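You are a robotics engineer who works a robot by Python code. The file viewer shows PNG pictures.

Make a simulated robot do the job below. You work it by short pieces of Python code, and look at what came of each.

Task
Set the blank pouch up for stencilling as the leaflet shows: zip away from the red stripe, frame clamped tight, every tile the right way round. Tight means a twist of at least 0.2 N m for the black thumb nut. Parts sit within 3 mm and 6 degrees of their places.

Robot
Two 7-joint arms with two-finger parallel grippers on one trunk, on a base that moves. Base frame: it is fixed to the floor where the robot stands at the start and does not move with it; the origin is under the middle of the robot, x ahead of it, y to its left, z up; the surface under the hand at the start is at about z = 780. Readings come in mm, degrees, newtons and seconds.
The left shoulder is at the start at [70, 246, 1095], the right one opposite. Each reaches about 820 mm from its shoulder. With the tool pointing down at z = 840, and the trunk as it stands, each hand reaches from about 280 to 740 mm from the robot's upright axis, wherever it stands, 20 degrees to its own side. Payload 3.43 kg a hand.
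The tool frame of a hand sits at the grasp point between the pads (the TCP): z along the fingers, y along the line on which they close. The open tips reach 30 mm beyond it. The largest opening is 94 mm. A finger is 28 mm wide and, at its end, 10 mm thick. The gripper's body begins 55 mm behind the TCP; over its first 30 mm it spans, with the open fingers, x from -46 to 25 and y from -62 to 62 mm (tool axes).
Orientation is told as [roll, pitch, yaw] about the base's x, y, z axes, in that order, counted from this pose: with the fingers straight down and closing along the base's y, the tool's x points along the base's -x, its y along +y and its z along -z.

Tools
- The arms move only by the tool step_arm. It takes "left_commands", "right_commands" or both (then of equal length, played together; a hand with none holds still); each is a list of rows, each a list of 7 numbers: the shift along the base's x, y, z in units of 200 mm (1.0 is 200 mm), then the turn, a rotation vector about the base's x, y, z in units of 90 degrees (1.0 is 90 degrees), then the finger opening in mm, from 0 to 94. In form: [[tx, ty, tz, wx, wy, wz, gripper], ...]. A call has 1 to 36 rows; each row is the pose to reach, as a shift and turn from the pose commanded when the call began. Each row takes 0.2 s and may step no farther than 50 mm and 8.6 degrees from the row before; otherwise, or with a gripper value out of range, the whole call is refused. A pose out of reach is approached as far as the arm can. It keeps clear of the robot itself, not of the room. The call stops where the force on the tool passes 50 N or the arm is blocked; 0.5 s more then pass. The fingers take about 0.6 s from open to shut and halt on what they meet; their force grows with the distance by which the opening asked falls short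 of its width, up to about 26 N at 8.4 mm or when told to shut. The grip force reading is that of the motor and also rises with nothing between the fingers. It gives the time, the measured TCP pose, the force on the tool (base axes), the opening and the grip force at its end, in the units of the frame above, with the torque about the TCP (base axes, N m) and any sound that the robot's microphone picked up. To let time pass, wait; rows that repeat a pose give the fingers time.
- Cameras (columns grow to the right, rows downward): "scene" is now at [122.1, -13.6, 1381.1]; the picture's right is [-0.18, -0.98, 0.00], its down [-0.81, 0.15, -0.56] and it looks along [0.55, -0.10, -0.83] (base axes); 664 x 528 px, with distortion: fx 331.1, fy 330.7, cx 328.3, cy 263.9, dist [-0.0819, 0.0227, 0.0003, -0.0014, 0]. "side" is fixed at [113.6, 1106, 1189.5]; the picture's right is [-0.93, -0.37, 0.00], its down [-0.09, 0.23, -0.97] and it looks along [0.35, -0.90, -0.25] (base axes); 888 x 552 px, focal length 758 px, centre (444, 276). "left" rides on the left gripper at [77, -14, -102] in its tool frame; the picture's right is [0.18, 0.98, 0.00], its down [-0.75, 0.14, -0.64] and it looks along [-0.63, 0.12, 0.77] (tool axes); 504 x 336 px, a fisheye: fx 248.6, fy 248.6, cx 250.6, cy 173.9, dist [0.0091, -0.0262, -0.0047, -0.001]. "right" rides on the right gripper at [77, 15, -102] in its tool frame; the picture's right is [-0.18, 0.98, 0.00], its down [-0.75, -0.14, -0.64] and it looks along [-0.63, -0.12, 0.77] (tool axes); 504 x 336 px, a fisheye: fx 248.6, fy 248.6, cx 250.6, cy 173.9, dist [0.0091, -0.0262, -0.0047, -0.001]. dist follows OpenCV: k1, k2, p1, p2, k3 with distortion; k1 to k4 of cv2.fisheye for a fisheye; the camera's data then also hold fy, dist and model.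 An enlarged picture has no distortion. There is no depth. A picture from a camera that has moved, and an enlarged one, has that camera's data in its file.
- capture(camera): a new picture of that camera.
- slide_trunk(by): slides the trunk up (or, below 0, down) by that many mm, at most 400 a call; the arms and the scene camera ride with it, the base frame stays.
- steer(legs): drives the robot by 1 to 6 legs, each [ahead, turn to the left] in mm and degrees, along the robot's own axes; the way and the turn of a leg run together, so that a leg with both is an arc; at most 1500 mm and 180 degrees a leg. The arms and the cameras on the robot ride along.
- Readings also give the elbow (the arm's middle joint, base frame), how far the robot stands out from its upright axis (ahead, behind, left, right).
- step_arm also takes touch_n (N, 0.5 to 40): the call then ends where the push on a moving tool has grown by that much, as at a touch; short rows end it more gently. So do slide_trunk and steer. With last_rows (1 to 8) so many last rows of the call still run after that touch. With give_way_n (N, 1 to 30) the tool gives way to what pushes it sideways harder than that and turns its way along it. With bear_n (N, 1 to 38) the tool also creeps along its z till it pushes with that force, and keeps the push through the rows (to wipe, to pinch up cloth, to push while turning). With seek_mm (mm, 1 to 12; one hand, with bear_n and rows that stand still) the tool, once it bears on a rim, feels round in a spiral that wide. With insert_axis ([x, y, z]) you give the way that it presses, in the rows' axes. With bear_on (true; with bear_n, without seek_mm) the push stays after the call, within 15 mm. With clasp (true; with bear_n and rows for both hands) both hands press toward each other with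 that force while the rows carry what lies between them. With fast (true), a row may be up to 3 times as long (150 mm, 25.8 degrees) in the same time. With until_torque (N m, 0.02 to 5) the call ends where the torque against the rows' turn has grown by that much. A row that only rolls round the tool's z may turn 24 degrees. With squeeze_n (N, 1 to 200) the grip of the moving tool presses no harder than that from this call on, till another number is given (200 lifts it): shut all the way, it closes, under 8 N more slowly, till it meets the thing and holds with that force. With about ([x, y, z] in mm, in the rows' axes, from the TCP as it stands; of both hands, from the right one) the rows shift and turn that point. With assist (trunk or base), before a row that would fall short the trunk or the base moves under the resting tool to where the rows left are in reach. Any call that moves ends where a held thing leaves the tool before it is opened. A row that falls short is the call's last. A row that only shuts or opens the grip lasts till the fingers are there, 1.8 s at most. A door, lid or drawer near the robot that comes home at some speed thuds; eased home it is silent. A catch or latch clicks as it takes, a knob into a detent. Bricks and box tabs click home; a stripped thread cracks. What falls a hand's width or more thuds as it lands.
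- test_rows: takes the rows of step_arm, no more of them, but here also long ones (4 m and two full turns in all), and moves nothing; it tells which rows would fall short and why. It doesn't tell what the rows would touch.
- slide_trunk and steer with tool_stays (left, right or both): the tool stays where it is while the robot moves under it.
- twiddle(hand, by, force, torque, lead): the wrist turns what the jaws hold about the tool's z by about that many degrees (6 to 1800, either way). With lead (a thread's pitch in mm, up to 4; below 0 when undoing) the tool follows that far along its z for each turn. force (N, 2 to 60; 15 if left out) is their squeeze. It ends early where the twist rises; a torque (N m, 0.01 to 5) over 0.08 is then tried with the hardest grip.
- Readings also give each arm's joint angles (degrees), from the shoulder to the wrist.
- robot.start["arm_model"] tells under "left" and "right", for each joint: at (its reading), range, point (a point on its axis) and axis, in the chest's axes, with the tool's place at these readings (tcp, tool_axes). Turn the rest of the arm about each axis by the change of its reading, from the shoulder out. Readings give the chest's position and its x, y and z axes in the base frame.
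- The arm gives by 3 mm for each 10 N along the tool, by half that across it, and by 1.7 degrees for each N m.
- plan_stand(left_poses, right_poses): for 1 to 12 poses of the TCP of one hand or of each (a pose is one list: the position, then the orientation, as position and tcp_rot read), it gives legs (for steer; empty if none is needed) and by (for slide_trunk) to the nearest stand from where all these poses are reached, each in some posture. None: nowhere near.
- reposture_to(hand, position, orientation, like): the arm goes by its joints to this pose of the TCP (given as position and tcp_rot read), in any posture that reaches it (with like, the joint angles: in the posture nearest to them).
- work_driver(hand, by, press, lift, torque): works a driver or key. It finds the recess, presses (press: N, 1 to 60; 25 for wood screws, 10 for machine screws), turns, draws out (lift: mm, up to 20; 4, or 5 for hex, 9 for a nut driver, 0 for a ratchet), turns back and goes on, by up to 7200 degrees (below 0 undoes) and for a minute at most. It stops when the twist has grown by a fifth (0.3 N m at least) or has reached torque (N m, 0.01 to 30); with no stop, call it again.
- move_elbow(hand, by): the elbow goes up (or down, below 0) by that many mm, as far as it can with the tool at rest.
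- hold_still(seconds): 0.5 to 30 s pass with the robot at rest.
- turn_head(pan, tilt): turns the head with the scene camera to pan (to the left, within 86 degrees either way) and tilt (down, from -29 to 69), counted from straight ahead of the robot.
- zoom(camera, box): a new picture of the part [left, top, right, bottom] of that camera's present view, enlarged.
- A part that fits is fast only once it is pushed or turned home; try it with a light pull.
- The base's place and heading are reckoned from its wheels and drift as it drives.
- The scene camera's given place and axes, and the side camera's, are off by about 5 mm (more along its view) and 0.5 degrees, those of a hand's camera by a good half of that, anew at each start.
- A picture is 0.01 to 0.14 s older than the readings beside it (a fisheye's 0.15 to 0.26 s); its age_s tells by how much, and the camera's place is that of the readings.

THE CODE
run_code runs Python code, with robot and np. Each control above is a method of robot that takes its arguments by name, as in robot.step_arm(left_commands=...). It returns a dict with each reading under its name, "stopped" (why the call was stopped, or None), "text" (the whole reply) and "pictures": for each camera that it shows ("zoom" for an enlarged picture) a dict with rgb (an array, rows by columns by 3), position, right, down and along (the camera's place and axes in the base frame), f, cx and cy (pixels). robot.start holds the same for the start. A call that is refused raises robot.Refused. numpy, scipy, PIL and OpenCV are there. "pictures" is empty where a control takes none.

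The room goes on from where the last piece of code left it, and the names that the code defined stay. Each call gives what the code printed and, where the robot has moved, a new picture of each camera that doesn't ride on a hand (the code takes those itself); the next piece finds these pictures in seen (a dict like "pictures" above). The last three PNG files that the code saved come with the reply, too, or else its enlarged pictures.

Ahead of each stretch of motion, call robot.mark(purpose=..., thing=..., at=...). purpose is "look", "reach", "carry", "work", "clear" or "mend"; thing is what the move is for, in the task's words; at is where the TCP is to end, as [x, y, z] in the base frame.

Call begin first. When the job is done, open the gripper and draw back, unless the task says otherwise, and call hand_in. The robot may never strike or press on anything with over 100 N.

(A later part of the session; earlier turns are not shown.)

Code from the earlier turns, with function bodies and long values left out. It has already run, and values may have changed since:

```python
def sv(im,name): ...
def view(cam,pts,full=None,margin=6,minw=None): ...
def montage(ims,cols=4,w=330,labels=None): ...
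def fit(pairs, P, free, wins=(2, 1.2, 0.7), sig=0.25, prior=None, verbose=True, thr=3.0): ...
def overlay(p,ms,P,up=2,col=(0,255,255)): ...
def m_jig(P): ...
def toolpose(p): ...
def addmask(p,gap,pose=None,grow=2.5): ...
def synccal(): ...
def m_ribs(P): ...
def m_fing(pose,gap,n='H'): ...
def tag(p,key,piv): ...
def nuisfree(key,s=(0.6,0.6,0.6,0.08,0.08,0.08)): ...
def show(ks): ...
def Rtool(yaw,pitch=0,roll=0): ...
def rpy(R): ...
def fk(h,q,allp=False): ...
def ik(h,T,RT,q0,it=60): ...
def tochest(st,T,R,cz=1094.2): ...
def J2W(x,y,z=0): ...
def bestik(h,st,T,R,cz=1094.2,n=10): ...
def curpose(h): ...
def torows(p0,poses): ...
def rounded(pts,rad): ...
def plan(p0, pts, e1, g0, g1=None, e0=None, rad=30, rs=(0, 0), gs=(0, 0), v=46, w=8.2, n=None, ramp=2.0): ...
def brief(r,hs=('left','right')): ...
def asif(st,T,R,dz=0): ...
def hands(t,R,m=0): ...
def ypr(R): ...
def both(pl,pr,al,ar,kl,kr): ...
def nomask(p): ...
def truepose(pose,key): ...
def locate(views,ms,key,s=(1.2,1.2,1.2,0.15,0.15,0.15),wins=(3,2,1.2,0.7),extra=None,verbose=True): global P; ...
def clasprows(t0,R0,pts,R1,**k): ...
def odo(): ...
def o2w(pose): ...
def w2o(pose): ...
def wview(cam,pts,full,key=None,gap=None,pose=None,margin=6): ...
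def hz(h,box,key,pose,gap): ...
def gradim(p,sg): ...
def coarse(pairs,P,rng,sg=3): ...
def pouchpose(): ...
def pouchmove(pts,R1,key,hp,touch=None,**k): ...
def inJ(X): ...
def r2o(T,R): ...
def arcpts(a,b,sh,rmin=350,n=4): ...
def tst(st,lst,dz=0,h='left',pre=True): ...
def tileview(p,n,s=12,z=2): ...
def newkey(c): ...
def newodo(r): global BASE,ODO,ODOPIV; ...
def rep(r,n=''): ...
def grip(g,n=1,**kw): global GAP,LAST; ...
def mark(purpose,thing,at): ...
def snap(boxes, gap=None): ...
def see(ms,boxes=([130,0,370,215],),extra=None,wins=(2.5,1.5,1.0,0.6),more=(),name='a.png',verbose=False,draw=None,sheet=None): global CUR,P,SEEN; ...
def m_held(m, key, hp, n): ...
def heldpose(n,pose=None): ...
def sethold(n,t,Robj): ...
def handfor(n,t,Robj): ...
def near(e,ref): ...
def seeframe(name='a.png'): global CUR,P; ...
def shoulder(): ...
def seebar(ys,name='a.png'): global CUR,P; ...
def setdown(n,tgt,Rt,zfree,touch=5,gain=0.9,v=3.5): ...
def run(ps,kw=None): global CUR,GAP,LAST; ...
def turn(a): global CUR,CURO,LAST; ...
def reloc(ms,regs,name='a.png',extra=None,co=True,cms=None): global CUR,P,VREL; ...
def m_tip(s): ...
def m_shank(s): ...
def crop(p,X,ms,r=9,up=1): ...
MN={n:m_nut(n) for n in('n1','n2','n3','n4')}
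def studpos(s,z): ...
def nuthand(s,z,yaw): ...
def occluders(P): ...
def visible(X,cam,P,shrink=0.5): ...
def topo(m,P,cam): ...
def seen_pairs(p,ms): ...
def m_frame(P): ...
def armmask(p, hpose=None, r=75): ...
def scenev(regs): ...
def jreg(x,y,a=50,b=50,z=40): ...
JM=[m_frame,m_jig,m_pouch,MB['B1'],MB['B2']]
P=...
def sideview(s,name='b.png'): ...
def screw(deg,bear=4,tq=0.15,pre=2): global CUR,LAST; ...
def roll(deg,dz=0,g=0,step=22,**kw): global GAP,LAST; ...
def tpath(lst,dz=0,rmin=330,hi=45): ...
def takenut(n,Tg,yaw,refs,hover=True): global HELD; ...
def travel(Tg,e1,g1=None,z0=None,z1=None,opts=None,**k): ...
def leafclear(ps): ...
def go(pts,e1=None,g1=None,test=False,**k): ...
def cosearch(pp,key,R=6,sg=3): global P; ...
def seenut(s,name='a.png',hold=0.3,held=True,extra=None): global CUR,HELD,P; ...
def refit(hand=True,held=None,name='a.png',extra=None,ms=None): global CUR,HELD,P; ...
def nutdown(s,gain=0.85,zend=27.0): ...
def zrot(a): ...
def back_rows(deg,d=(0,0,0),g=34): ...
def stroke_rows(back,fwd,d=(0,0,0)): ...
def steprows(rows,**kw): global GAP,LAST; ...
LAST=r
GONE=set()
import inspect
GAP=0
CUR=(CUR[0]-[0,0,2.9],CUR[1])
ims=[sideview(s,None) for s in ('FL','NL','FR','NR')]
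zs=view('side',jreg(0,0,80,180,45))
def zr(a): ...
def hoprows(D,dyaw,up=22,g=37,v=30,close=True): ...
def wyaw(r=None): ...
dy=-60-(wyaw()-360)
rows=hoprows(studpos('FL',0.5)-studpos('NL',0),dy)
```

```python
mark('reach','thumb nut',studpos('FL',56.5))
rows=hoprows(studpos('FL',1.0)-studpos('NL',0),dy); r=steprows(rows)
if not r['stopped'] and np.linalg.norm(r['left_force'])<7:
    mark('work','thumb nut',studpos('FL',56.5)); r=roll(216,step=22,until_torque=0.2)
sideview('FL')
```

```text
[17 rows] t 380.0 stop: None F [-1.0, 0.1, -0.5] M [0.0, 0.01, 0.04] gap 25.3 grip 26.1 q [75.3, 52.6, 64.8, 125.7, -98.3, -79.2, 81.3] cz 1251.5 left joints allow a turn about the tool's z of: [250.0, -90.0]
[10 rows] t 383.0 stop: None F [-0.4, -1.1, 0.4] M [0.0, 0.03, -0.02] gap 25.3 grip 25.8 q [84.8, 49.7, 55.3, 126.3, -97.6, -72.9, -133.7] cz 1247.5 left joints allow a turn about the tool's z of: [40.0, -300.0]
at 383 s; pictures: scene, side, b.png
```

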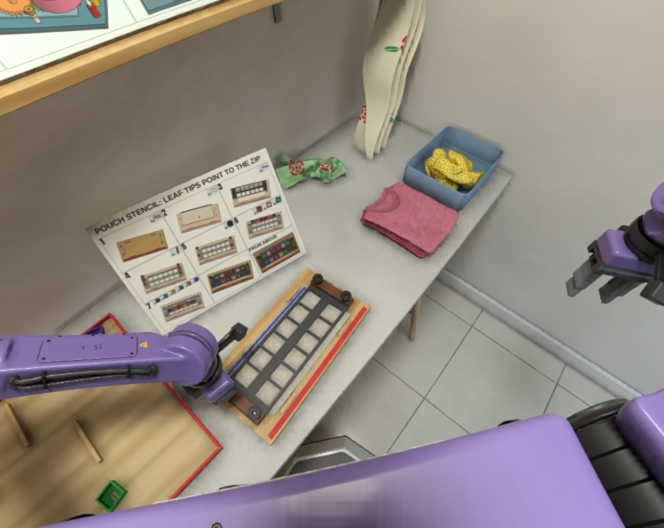

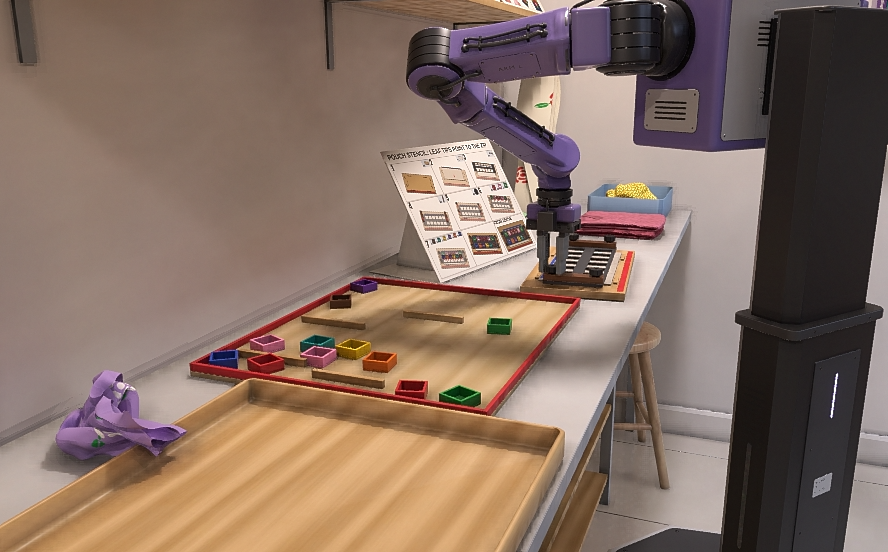

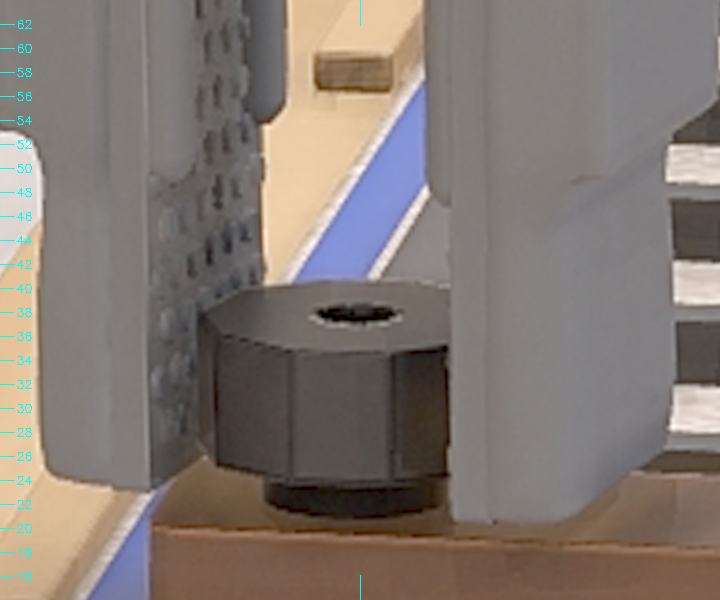

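```python
print(LAST['left_elbow'])
r=steprows(back_rows(216)[0]); q0=r['left_tcp_rot'][2]
r=roll(216,step=12,until_torque=0.33); print((q0-r['left_tcp_rot'][2])%360, r['left_elbow']); sideview('FL')
```

```text
[585.8, -37.8, 1212.7]
[12 rows] t 386.9 stop: None F [-0.7, 0.3, 3.1] M [-0.01, 0.01, -0.03] gap 24.2 grip 25.5 q [76.0, 52.7, 64.4, 126.4, -98.3, -79.3, 82.0] cz 1249.8 left joints allow a turn about the tool's z of: [250.0, -90.0]
[18 rows] t 391.3 stop: stopped in row 18 (left hand): the torque grew by the amount asked; the commanded pose is now the measured one F [0.6, 1.5, 1.5] M [0.07, 0.21, -0.24] gap 24.2 grip 25.8 q [84.7, 49.3, 55.0, 126.1, -98.2, -72.9, -118.1] cz 1250.7 left joints allow a turn about the tool's z of: [50.0, -290.0] | stopped in row 18 (left hand): the torque grew by the amount asked; the commanded pose is now the measured one
201.10000000000002 [586.6, -39.7, 1213.3]
at 391 s; pictures: scene, side, b.png
```

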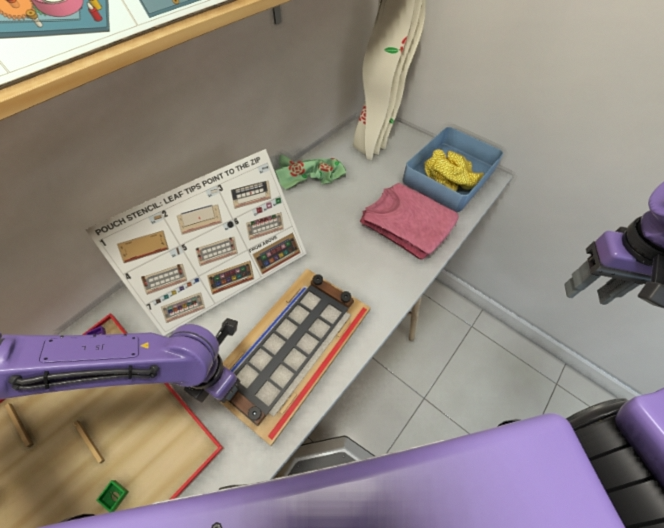

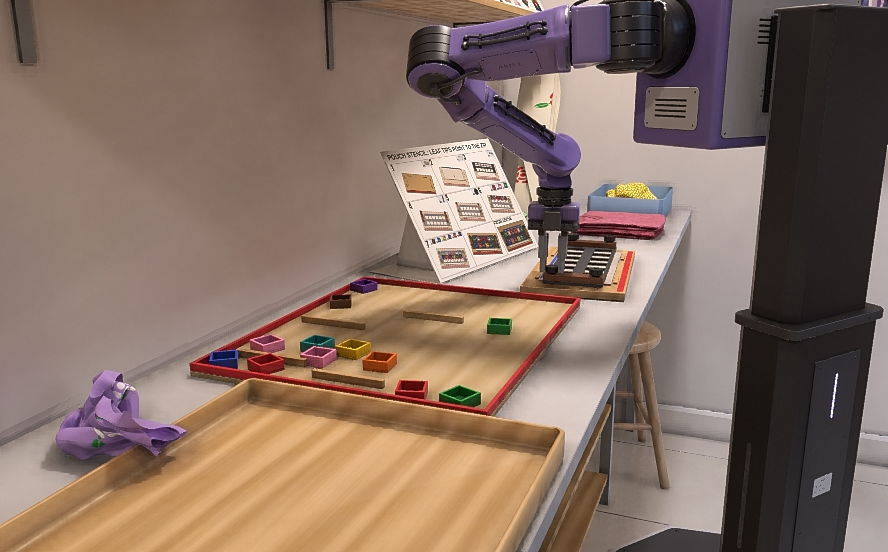

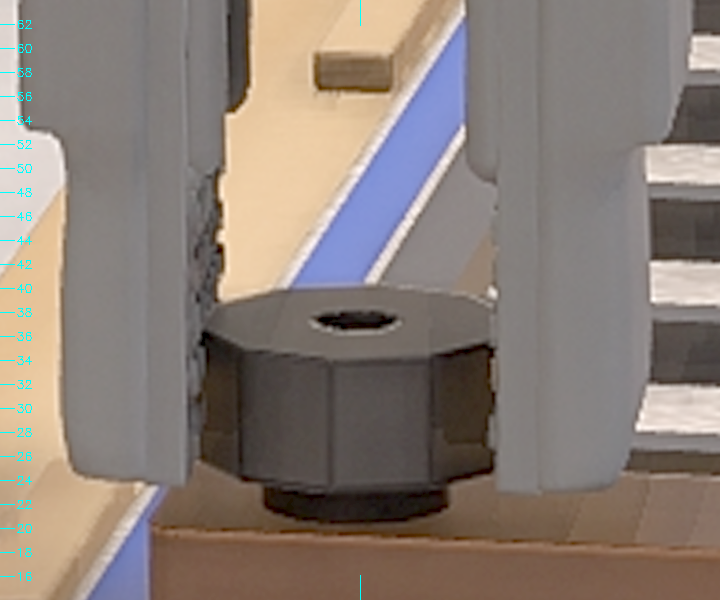

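```python
r=roll(14,step=5)
if r['left_torque'][2]<0.33: r=roll(10,step=5)
print(wyaw())
```

```text
[3 rows] t 392.3 stop: None F [0.3, -1.2, 0.6] M [0.01, 0.09, 0.39] gap 24.2 grip 26.0 q [84.5, 49.3, 55.0, 125.9, -98.3, -72.8, -130.7] cz 1252.6 left joints allow a turn about the tool's z of: [40.0, -300.0]
86.03456158725353
at 392 s; pictures: scene, side
```

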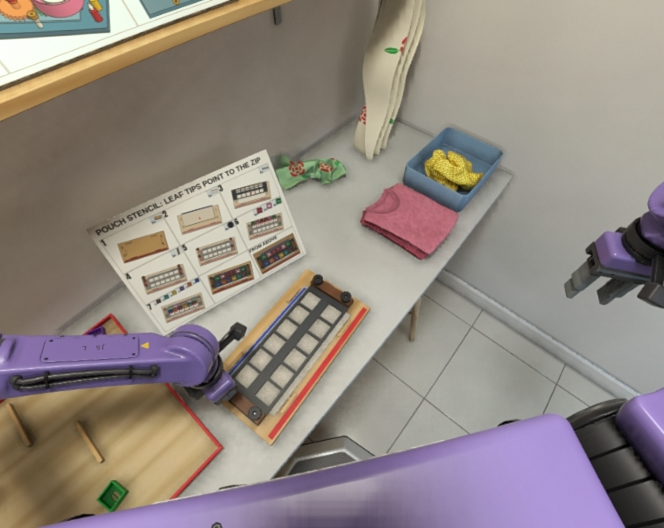

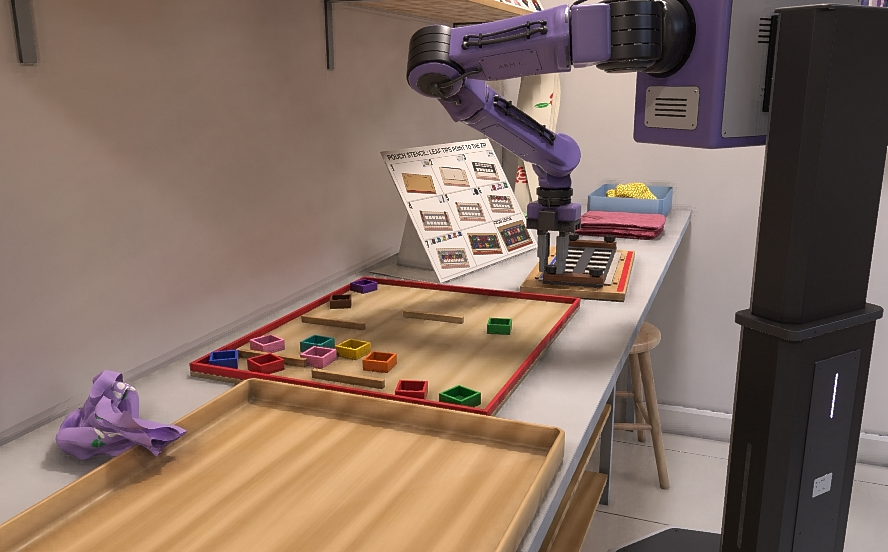

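```python
y0=wyaw()-360
for s in ('NR','FR'):
  for y1 in (-100,-80):
    rows=hoprows(studpos(s,0)-studpos('FL',0),y1-y0,up=24,v=42); d=rows[-1][:3]; rows2=rows+[d+zr(y1-y0-22*(i+1))+[0] for i in range(9)]
    print(s,y1,len(rows),robot.test_rows(left_commands=rows2[:36])['text'][:330])
```

```text
NR -100 20 every row is in reach
NR -80 20 every row is in reach
FR -100 19 left hand would fall short: row 28 (row 28: joint 7 at its end (1 is at the shoulder); short by 0.0 mm and 11.0 degrees; another posture of the arm reaches the last pose; with assist the robot looks for a place from which the rows are in reach)
FR -80 20 every row is in reach
at 392 s; pictures: scene, side
```

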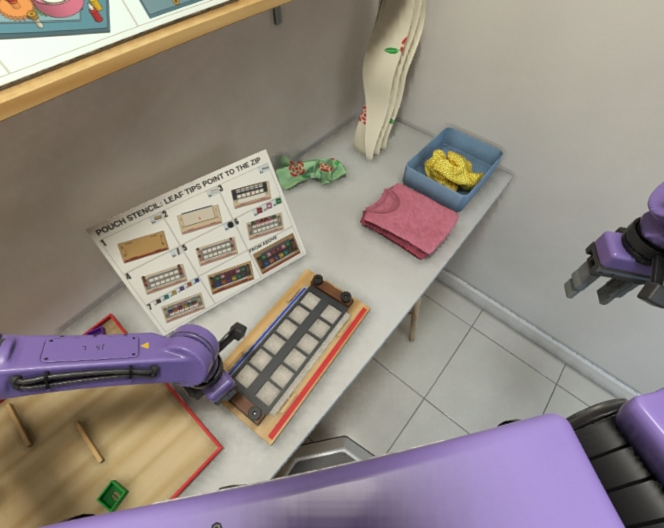

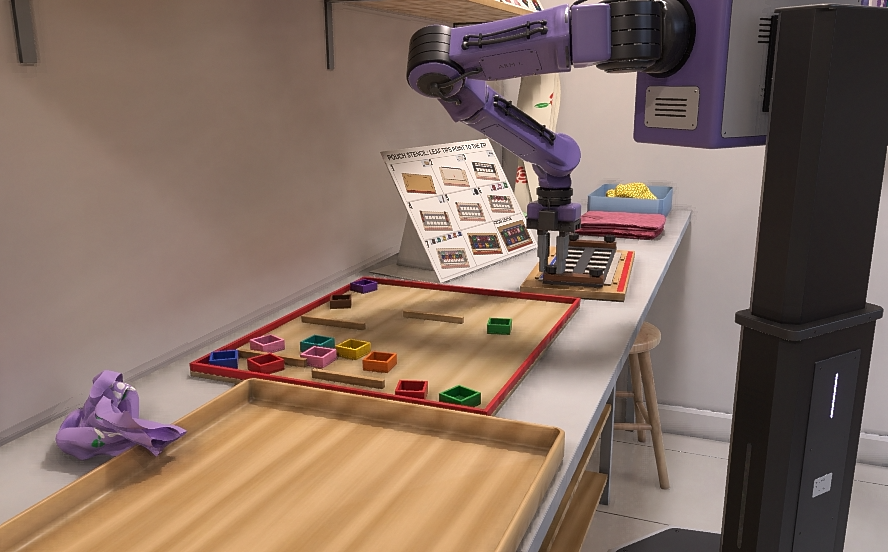

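```python
P['n1z']=P['Jz']+22.3
def tonut(s,y1,y0,s0,z0=56.3,hov=15):
    global CUR,GAP
    CUR=(studpos(s0,z0),Rtool(y0)); Tg=studpos(s,56.5); mark('reach','thumb nut',Tg); grip(36)
    return travel(Tg+[0,0,hov],[y1,0,0],36,CUR[0][2]+26,Tg[2]+27,e0=[y0,0,0],opts=[dict(rmin=250)],lift=4,drop=9)
def atnut(s,n,name='a.png'):
    global P,CUR
    V,key,hp,full=snap([[110,0,390,200],[205,60,305,160]]); ms=JM+[MN[k] for k in ('n1','n2','n3','n4')]
    pp=seen_pairs(V[0],ms)+[(V[1],MN[n])]; P=cosearch(pp,key,R=3)
    nf=nuisfree(key,(1.5,1.5,3,.15,.15,.3)); P=fit(pp,P,{**nf,n+'a':20},prior={k:0 for k in nf},wins=(1.5,1,0.6),verbose=1); show(list(nf))
    CUR=o2w(truepose(hp,key)); print('tcp-stud',inJ(CUR[0])-inJ(studpos(s,0)),ypr(CUR[1]))
    sv(montage([overlay(p,ms,P) for p in V]+[sideview(s,None)],3,500),name)
for n_,s_ in (('n1','FL'),('n2','NL'),('n3','NR'),('n4','FR')): P[n_+'x'],P[n_+'y']=studpos(s_,0)[:2]
r=tonut('NR',-85,wyaw()-360,'FL'); atnut('NR','n3')
```

```text
[1 rows] t 392.9 stop: None F [0.7, -0.4, -1.5] M [-0.02, -0.01, -0.01] gap 36.3 grip 0.0 q [84.6, 49.2, 55.0, 125.9, -98.2, -72.7, -131.3] cz 1252.6 left joints allow a turn about the tool's z of: [40.0, -300.0]
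26 left hand would fall short: row 24, 25, 26 (row 24: joint 7 at its end (1 is at the shoulder); short by 6.0 mm and 143.0 degrees; another posture of the arm reaches the last pose; with assist the robot looks for a place from which the rows are in reach)
coarse {'L93_0': np.float64(0.0), 'L93_1': np.float64(0.75), 'L93_2': np.float64(0.0)} peak/median 1.45
n 268 median|r| 0.15 inl 0.75
n3a=19.42(20.00)
L93_0=-0.06  L93_1=1.80  L93_2=-0.23  L93_3=0.05  L93_4=0.03  L93_5=0.25
tcp-stud [ 84.32 325.74  57.23] [85.55  0.01 -0.11]
at 393 s; pictures: scene, side, a.png
```

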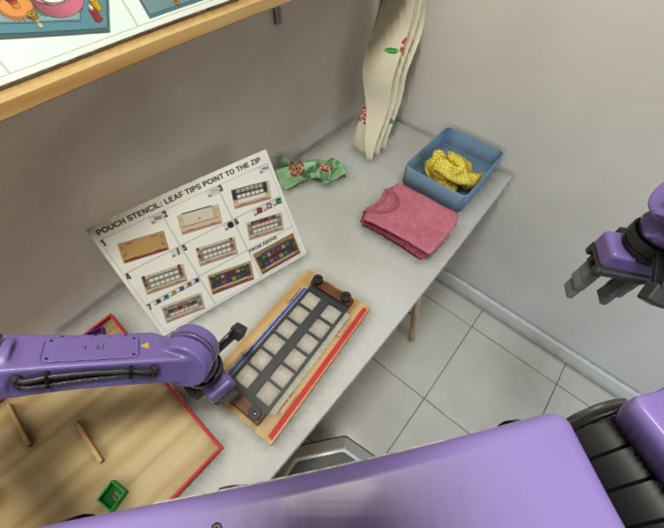

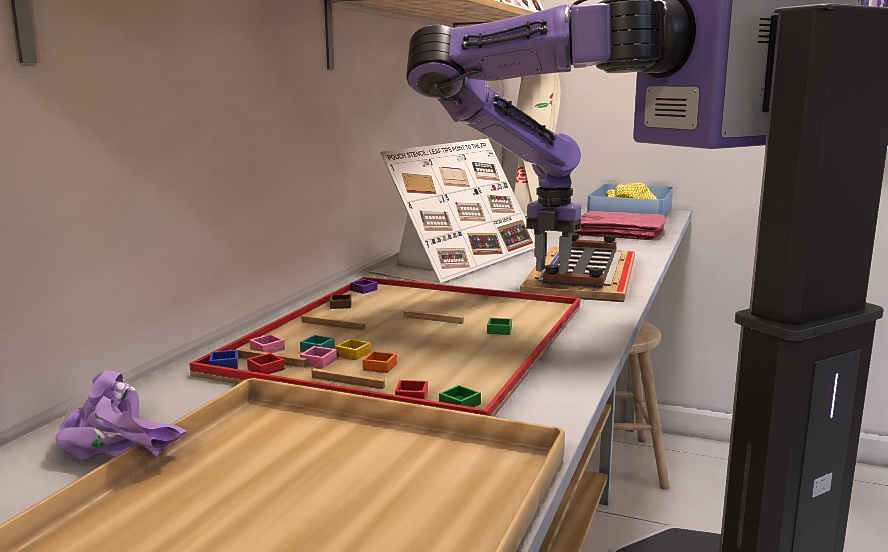

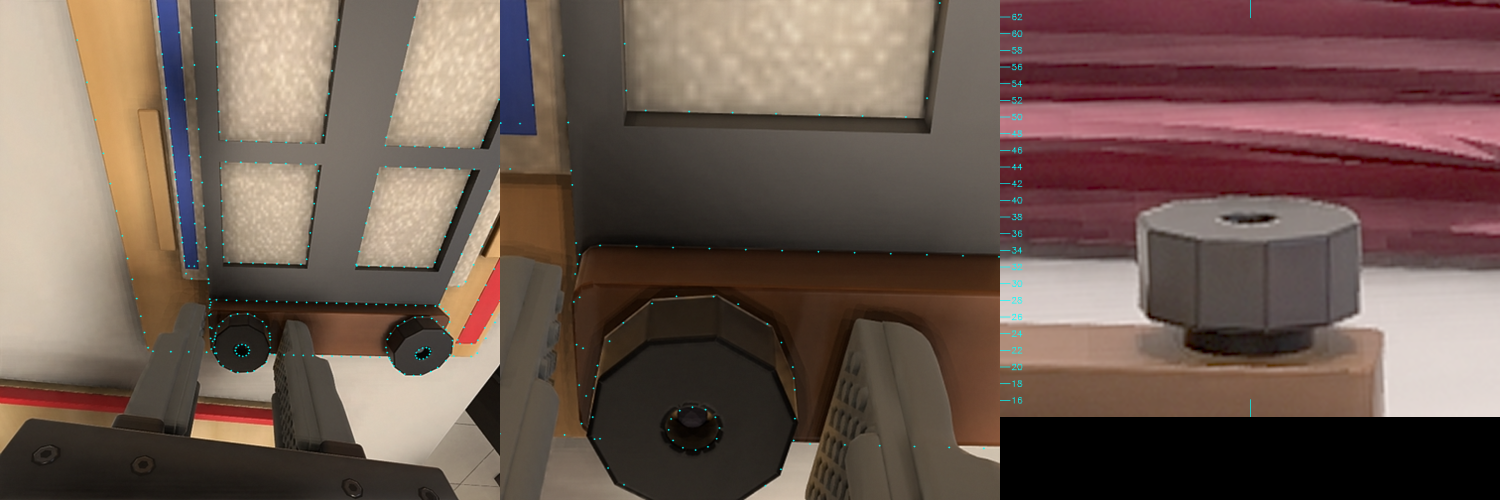

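```python
refit(hand=False,name='b.png')
for n_,s_ in (('n1','FL'),('n2','NL'),('n3','NR'),('n4','FR')): P[n_+'x'],P[n_+'y']=studpos(s_,0)[:2]
y0=wyaw()-360; CUR=(studpos('FL',56.6),Rtool(y0)); Tg=studpos('NR',56.5); mark('reach','thumb nut',Tg)
r=travel(Tg+[0,0,15],[-96,0,0],36,CUR[0][2]+26,Tg[2]+27,e0=[y0,0,0],opts=[dict(rmin=250)],lift=4,drop=9)
if r: atnut('NR','n3')
```

```text
n 2616 median|r| 0.07 inl 0.95
Fx=422.53(0.06)  Fy=-471.49(0.26)  B1x=407.70(0.15)  B1y=-308.72(0.30)  B2x=437.75(0.16)  B2y=-633.29(0.28)  Ux=422.23(0.05)  Uy=-472.31(0.40)  Jx=422.48(0.04)  Jy=-471.85(0.23)  Ja=5.27(0.02)  Fz=801.22(0.08)  B1z=807.36(0.10)  B2z=807.18(0.09)  Fa=95.01(0.02)  B1a=4.62(0.21)  B2a=5.53(0.16)  Ua=-85.12(0.03)  Fp=0.02(0.02)  Fr=0.03(0.04)
F [0.08 0.35 4.61] 89.74 | B1 [  0.26 163.8   10.74] -0.65 | B2 [   0.38 -162.16   10.56] 0.26 | U [-0.3  -0.44  1.82] -90.39 | 
[25 rows] t 398.5 stop: None F [-0.1, -0.2, 0.8] M [0.06, 0.02, -0.01] gap 36.3 grip 0.1 q [80.4, -16.5, 63.4, 48.7, -59.1, -78.0, 29.5] cz 1248.7 left joints allow a turn about the tool's z of: [200.0, -150.0]
coarse {'L95_0': np.float64(0.0), 'L95_1': np.float64(0.75), 'L95_2': np.float64(0.0)} peak/median 1.49
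n 332 median|r| 0.15 inl 0.84
n3a=26.16(3.78)
L95_0=-0.02  L95_1=1.40  L95_2=-0.25  L95_3=0.02  L95_4=0.03  L95_5=0.09
tcp-stud [ 0.67  0.46 71.92] [-95.9   -0.05  -0.07]
at 398 s; pictures: scene, side, b.png, a.png
```

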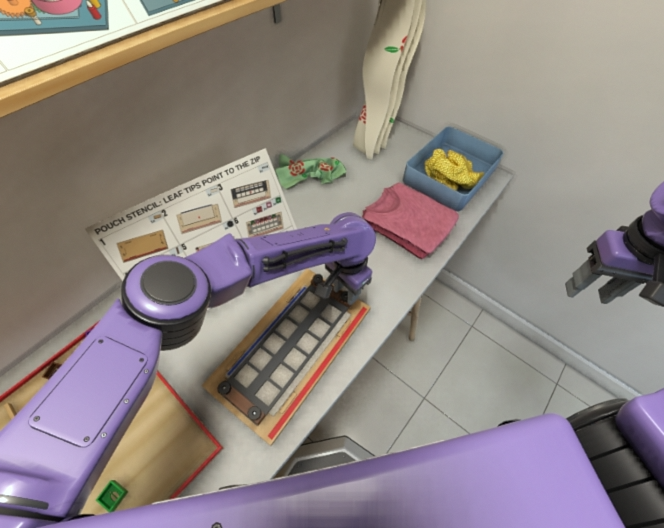

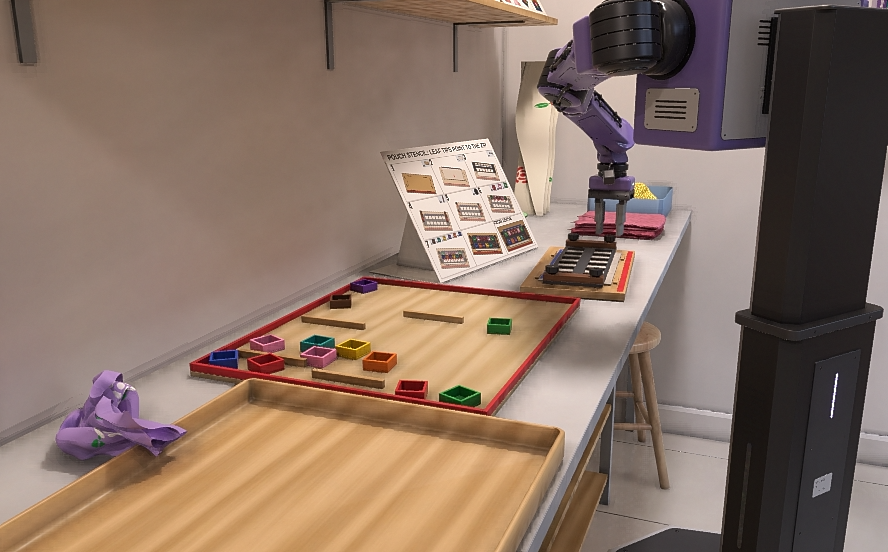

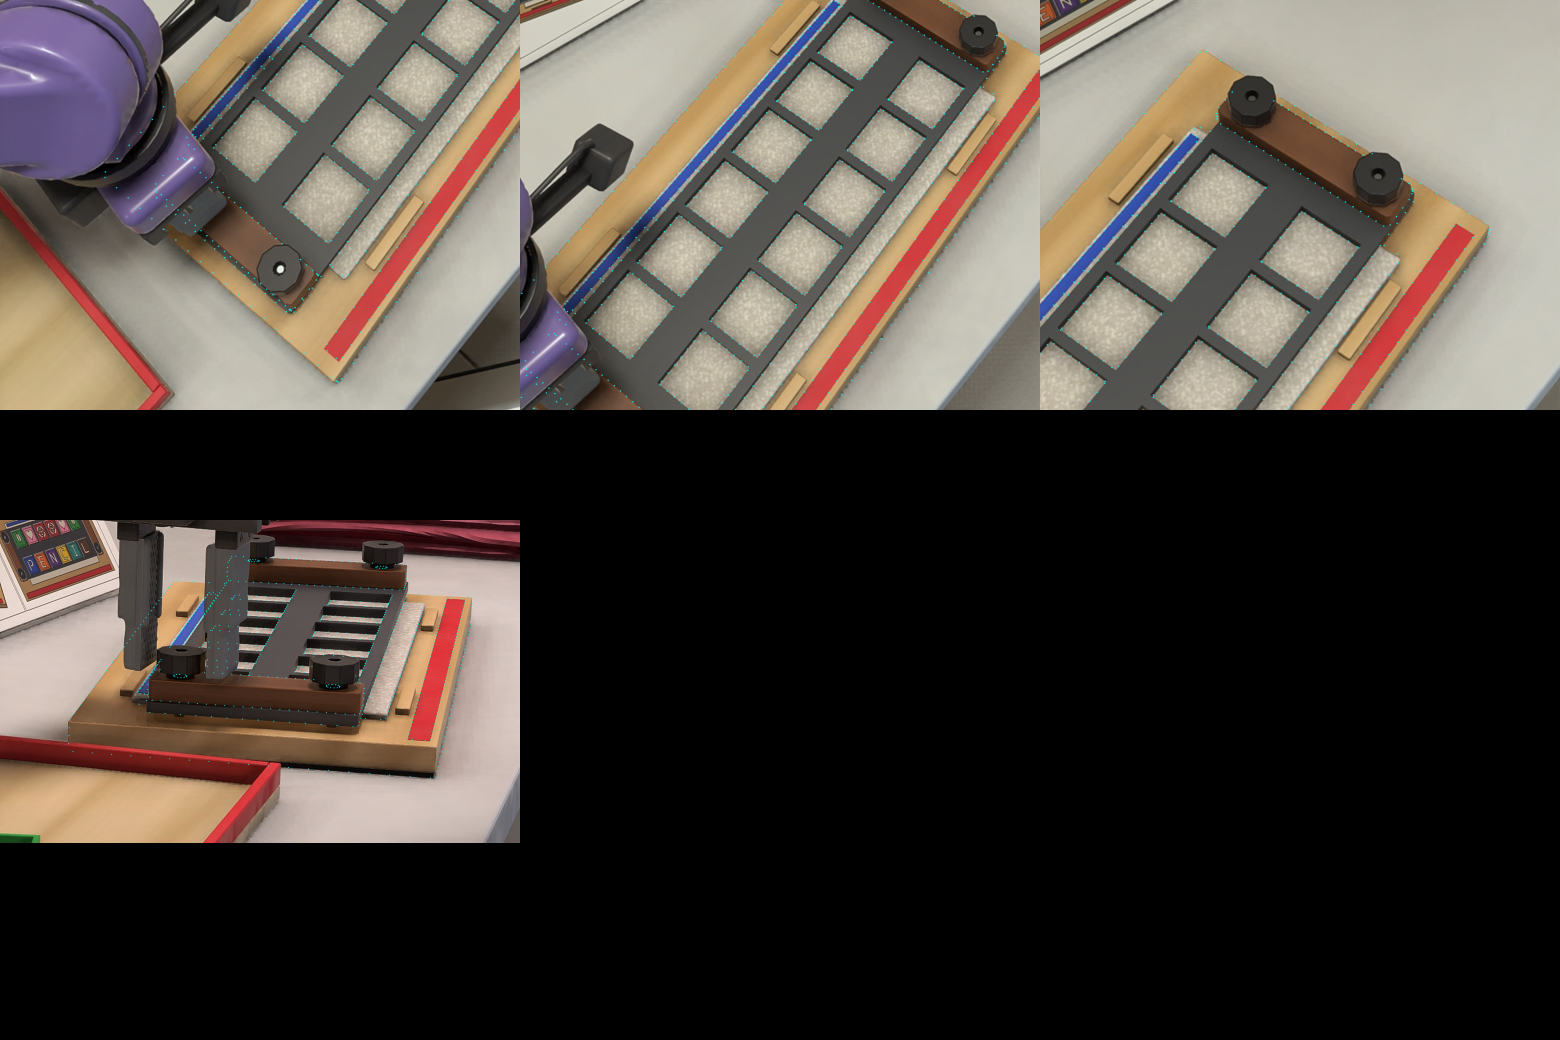

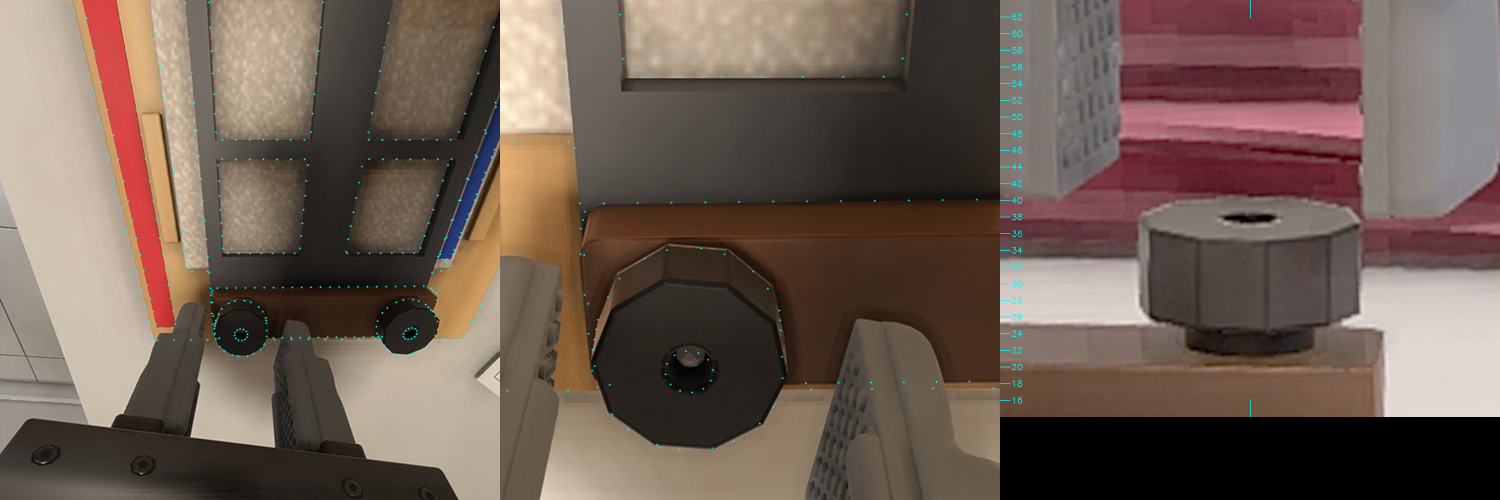

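```python
def atnut(s,n,name='a.png'):
    global P,CUR
    V,key,hp,full=snap([[110,0,390,200],[205,80,305,180]]); ms=JM+[MN[k] for k in ('n1','n2','n3','n4')]
    pp=seen_pairs(V[0],ms)+[(V[1],MN[n])]; P=cosearch(pp,key,R=3)
    nf=nuisfree(key,(1.5,1.5,3,.15,.15,.3)); P=fit(pp,P,{**nf,n+'a':20,n+'x':1,n+'y':1},prior={k:0 for k in nf},wins=(1.5,1,0.6),verbose=1); show(list(nf))
    CUR=o2w(truepose(hp,key)); e=np.r_[CUR[0][:2]-[P[n+'x'],P[n+'y']],CUR[0][2]-P['Jz']]; print('tcp-nut',e,ypr(CUR[1]))
    if name: sv(montage([overlay(p,ms,P) for p in V]+[sideview(s,None)],3,500),name)
    return e
def ontonut(e,back=0,zt=56.8,gain=0.85,g=36):
    Ro=odo()[0]; d=np.r_[-e[:2]*gain,0]; h=e[2]-zt; rows=[]; a=0
    for f in (0.35,0.72,1.0):
        a+=min(8.4,back/3); rows.append(list(map(float,Ro.T@(d+[0,0,-h*f])/200))+zr(a)+[g])
    rest=back-a; n=int(np.ceil(rest/23.5-1e-6)); dd=rows[-1][:3]
    rows+=[dd+zr(a+rest*(i+1)/n)+[g] for i in range(n)]
    return steprows(rows+[dd+zr(back)+[0]])
e=atnut('NR','n3')
```

```text
coarse {'L96_0': np.float64(0.0), 'L96_1': np.float64(0.75), 'L96_2': np.float64(0.0)} peak/median 1.50
n 336 median|r| 0.14 inl 0.85
n3a=34.60(3.34)  n3x=395.67(0.18)  n3y=-637.76(0.18)
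L96_0=-0.04  L96_1=1.41  L96_2=-0.30  L96_3=0.02  L96_4=0.02  L96_5=0.08
tcp-nut [ 0.57  0.09 71.87] [-95.91  -0.05  -0.05]
at 398 s; pictures: a.png
```

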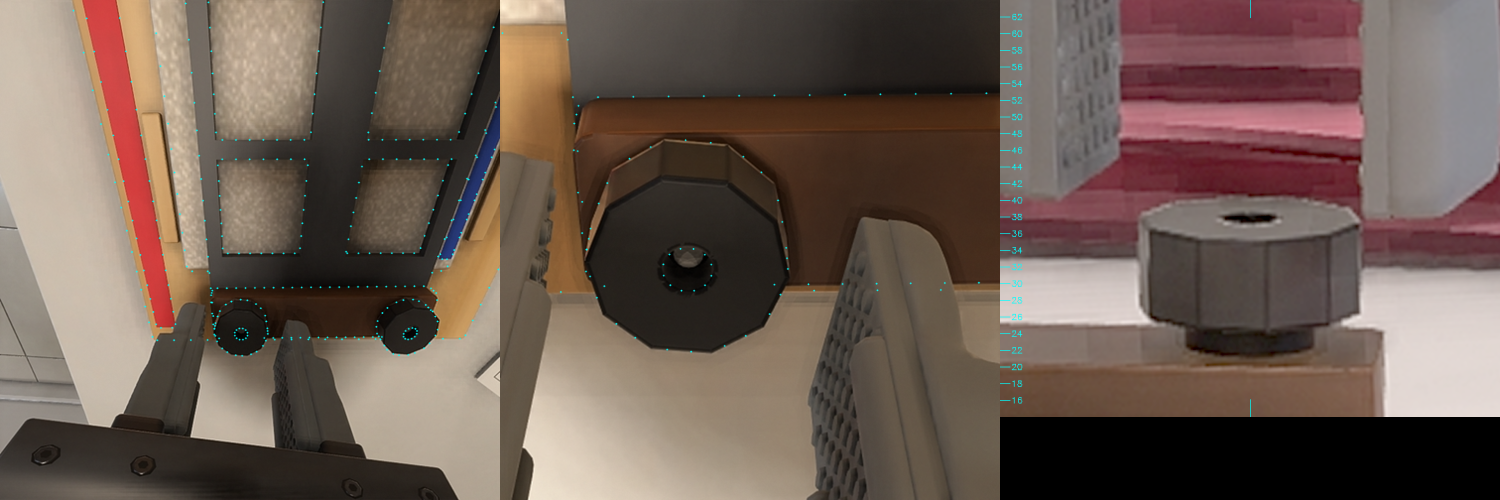

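```python
e[2]=71.3; r=ontonut(e,back=50); q0=r['left_tcp_rot'][2]
if not r['stopped'] and np.linalg.norm(r['left_force'])<7:
    mark('work','thumb nut',studpos('NR',56.5)); r=roll(228,step=12,until_torque=0.33); print((q0-r['left_tcp_rot'][2])%360)
sideview('NR')
```

```text
[6 rows] t 400.3 stop: None F [0.3, 0.7, -0.5] M [-0.02, 0.05, 0.01] gap 24.9 grip 25.6 q [80.2, -19.5, 57.1, 44.8, -54.1, -74.1, 76.3] cz 1252.2 left joints allow a turn about the tool's z of: [250.0, -100.0]
[19 rows] t 404.6 stop: stopped in row 16 (left hand): the torque grew by the amount asked; the commanded pose is now the measured one F [0.2, -0.4, 0.6] M [-0.02, 0.03, -0.24] gap 24.2 grip 25.8 q [73.1, -16.1, 71.9, 45.1, -68.7, -82.3, -95.8] cz 1252.5 left joints allow a turn about the tool's z of: [80.0, -270.0] | stopped in row 16 (left hand): the torque grew by the amount asked; the commanded pose is now the measured one
175.9
at 405 s; pictures: scene, side, b.png
```

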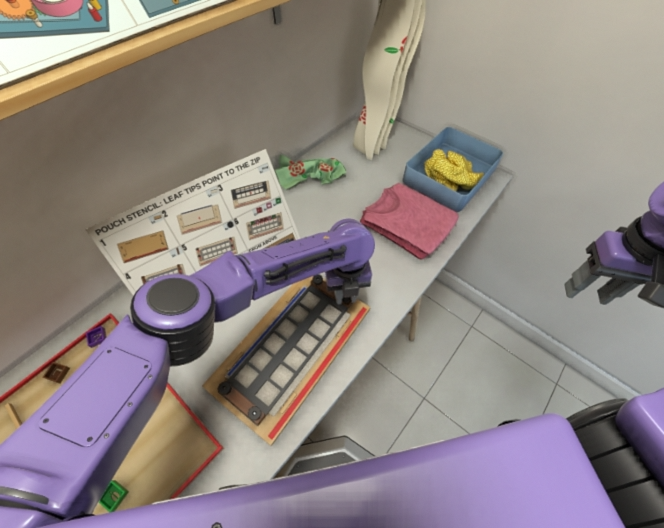

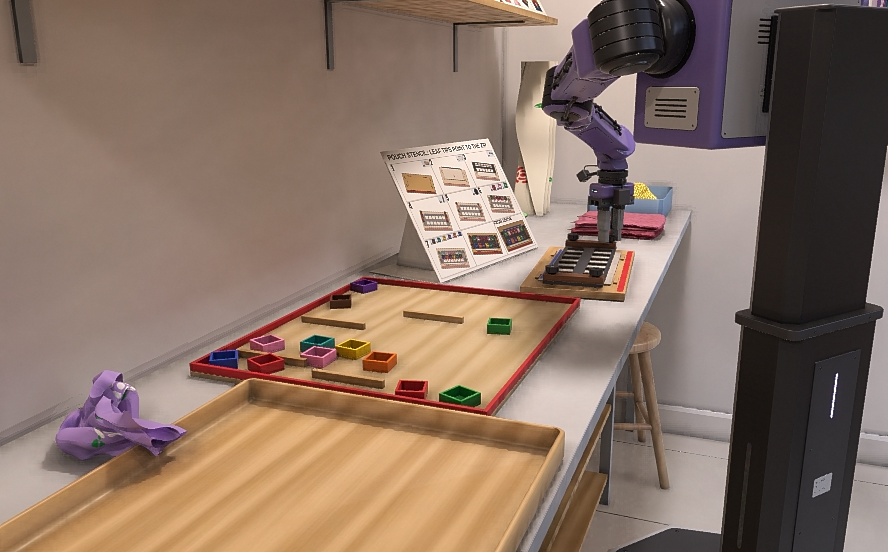

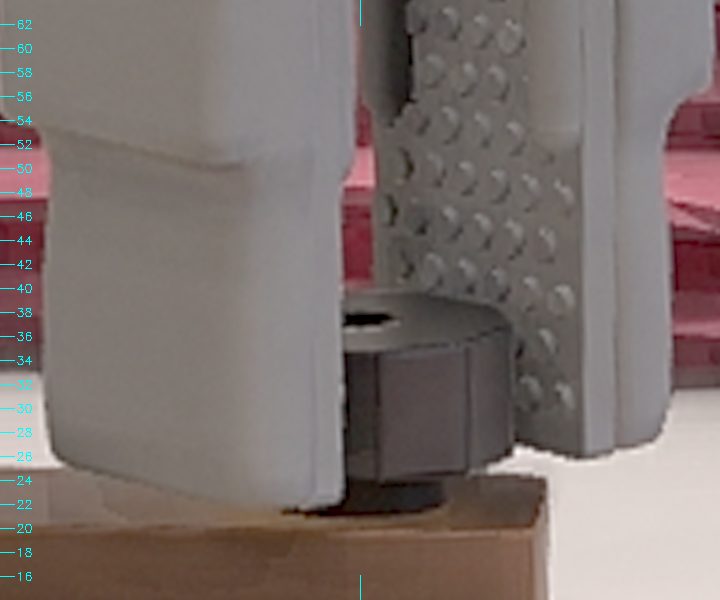

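```python
r=roll(14,step=5)
if r['left_torque'][2]<0.31: r=roll(10,step=5)
y0=wyaw(); y0=y0-360 if y0>0 else y0; dy=-150-y0
rows=hoprows(studpos('FR',0.3)-studpos('NR',0),dy); d=rows[-1][:3]
print(y0,dy,len(rows),robot.test_rows(left_commands=rows+[d+zr(dy-20*(i+1))+[0] for i in range(6)])['text'])
```

```text
[3 rows] t 405.7 stop: None F [-0.5, -0.2, -0.6] M [-0.03, 0.0, 0.43] gap 24.5 grip 25.9 q [73.0, -16.3, 71.9, 44.7, -68.6, -82.5, -108.3] cz 1252.4 left joints allow a turn about the tool's z of: [60.0, -290.0]
-233.96543841274647 83.96543841274647 12 every row is in reach
at 406 s; pictures: scene, side
```

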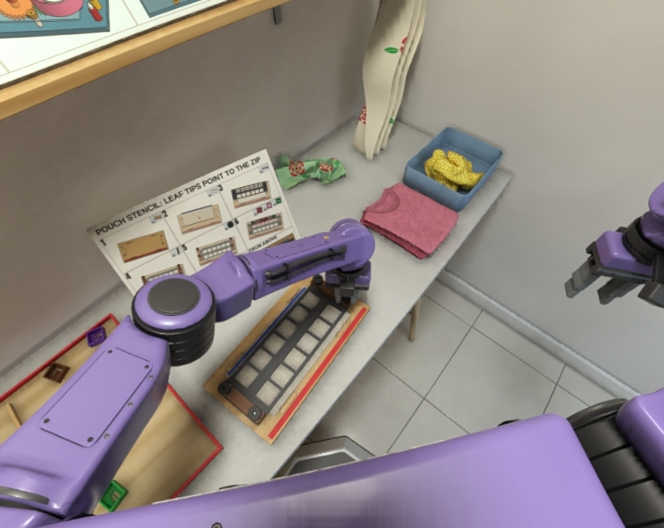

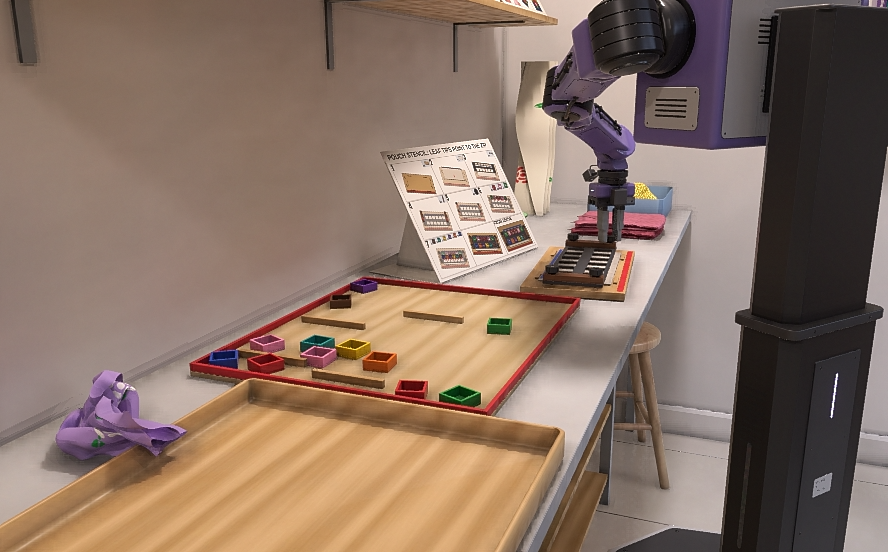

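```python
dy=-135-y0; rows=hoprows(studpos('FR',0.3)-studpos('NR',0),dy)
mark('reach','thumb nut',studpos('FR',56.5)); r=steprows(rows); q0=r['left_tcp_rot'][2]
if not r['stopped'] and np.linalg.norm(r['left_force'])<7:
    mark('work','thumb nut',studpos('FR',56.5)); r=roll(130,step=10,until_torque=0.31); print((q0-r['left_tcp_rot'][2])%360)
sideview('FR')
```

```text
[12 rows] t 409.0 stop: None F [1.7, -2.2, 0.4] M [-0.04, -0.01, 0.04] gap 25.9 grip 25.8 q [76.0, -13.1, 66.0, 37.3, -59.1, -78.4, -24.1] cz 1252.9 left joints allow a turn about the tool's z of: [150.0, -200.0]
[13 rows] t 412.3 stop: stopped in row 11 (left hand): the torque grew by the amount asked; the commanded pose is now the measured one F [0.5, -0.3, 2.5] M [-0.04, 0.2, -0.27] gap 24.0 grip 26.2 q [72.5, -12.9, 75.0, 35.9, -67.5, -83.3, -123.5] cz 1250.3 left joints allow a turn about the tool's z of: [50.0, -300.0] | stopped in row 11 (left hand): the torque grew by the amount asked; the commanded pose is now the measured one
101.10000000000002
at 412 s; pictures: scene, side, b.png
```

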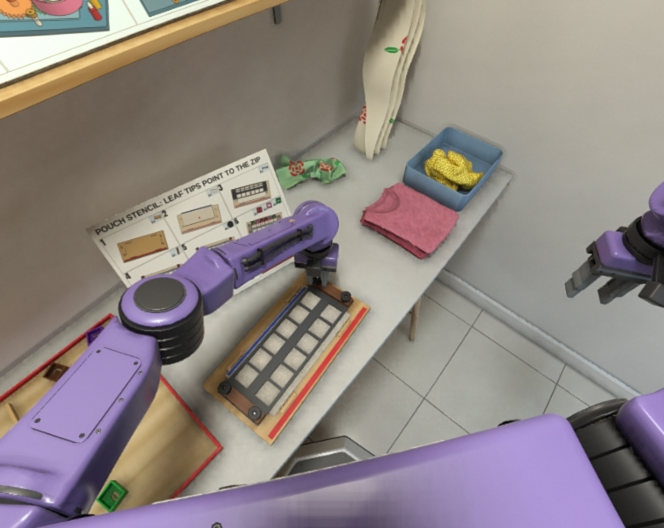

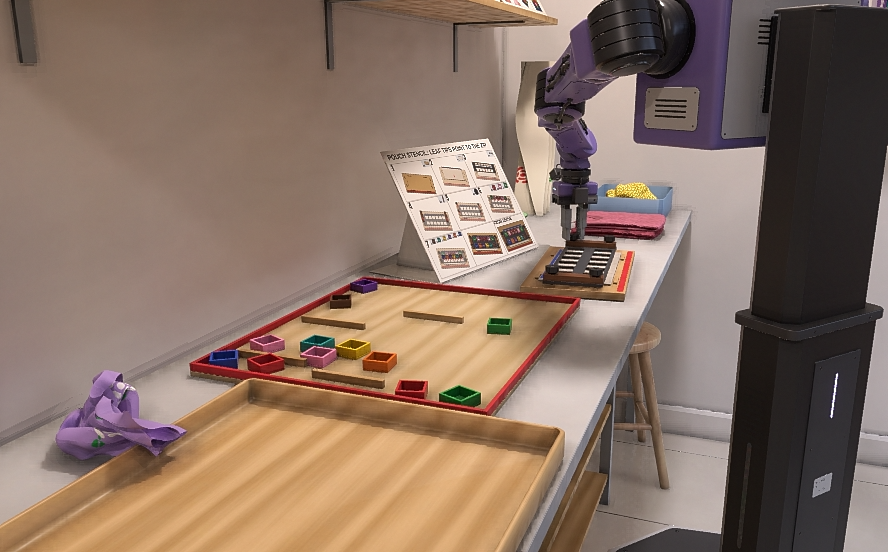

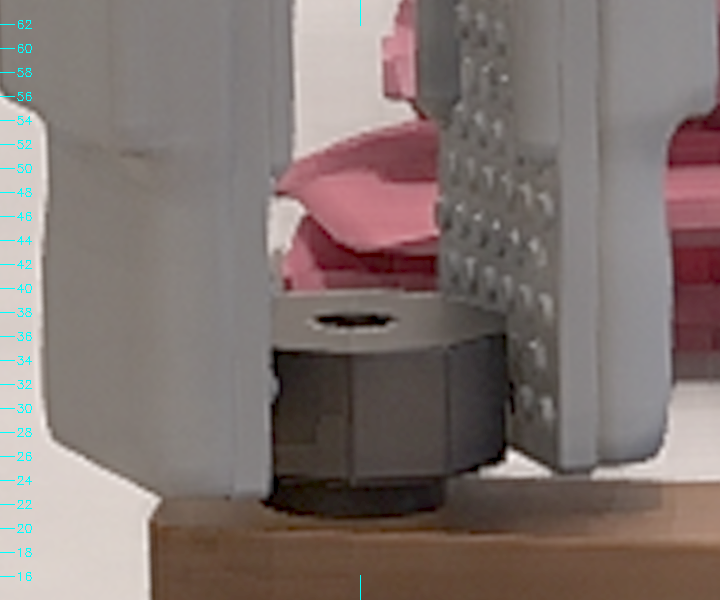

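```python
r=roll(12,step=4)
if r['left_torque'][2]<0.31: r=roll(10,step=5)
for n_ in ('n1','n2','n3','n4'): P[n_+'z']=P['Jz']+22.3
y0=wyaw(); y0=y0-360 if y0>0 else y0
r=tonut('NL',-150,y0,'FR',z0=56.3)
if r: e=atnut('NL','n2')
```

```text
[3 rows] t 413.2 stop: None F [1.1, 0.4, 0.6] M [0.04, 0.14, 0.41] gap 24.0 grip 26.1 q [72.5, -13.1, 74.9, 35.7, -67.4, -83.3, -134.3] cz 1250.3 left joints allow a turn about the tool's z of: [40.0, -320.0]
[1 rows] t 413.9 stop: None F [0.0, -0.7, -0.2] M [0.0, 0.01, 0.0] gap 36.5 grip 0.1 q [72.5, -12.9, 74.9, 35.8, -67.4, -83.3, -135.2] cz 1250.3 left joints allow a turn about the tool's z of: [40.0, -320.0]
[15 rows] t 417.4 stop: None F [0.2, -0.9, 0.2] M [0.0, 0.0, 0.0] gap 36.5 grip 0.0 q [91.1, 34.3, 49.2, 133.4, -99.1, -71.8, 13.4] cz 1248.5 left joints allow a turn about the tool's z of: [190.0, -160.0]
coarse {'L97_0': np.float64(0.0), 'L97_1': np.float64(0.75), 'L97_2': np.float64(0.0)} peak/median 1.30
n 383 median|r| 0.10 inl 0.81
n2a=6.09(2.99)  n2x=365.50(0.22)  n2y=-313.01(0.18)
L97_0=0.03  L97_1=1.71  L97_2=0.13  L97_3=-0.03  L97_4=-0.01  L97_5=0.10
tcp-nut [ 0.66  0.43 72.11] [-150.69   -0.31   -0.41]
at 417 s; pictures: scene, side, a.png
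```

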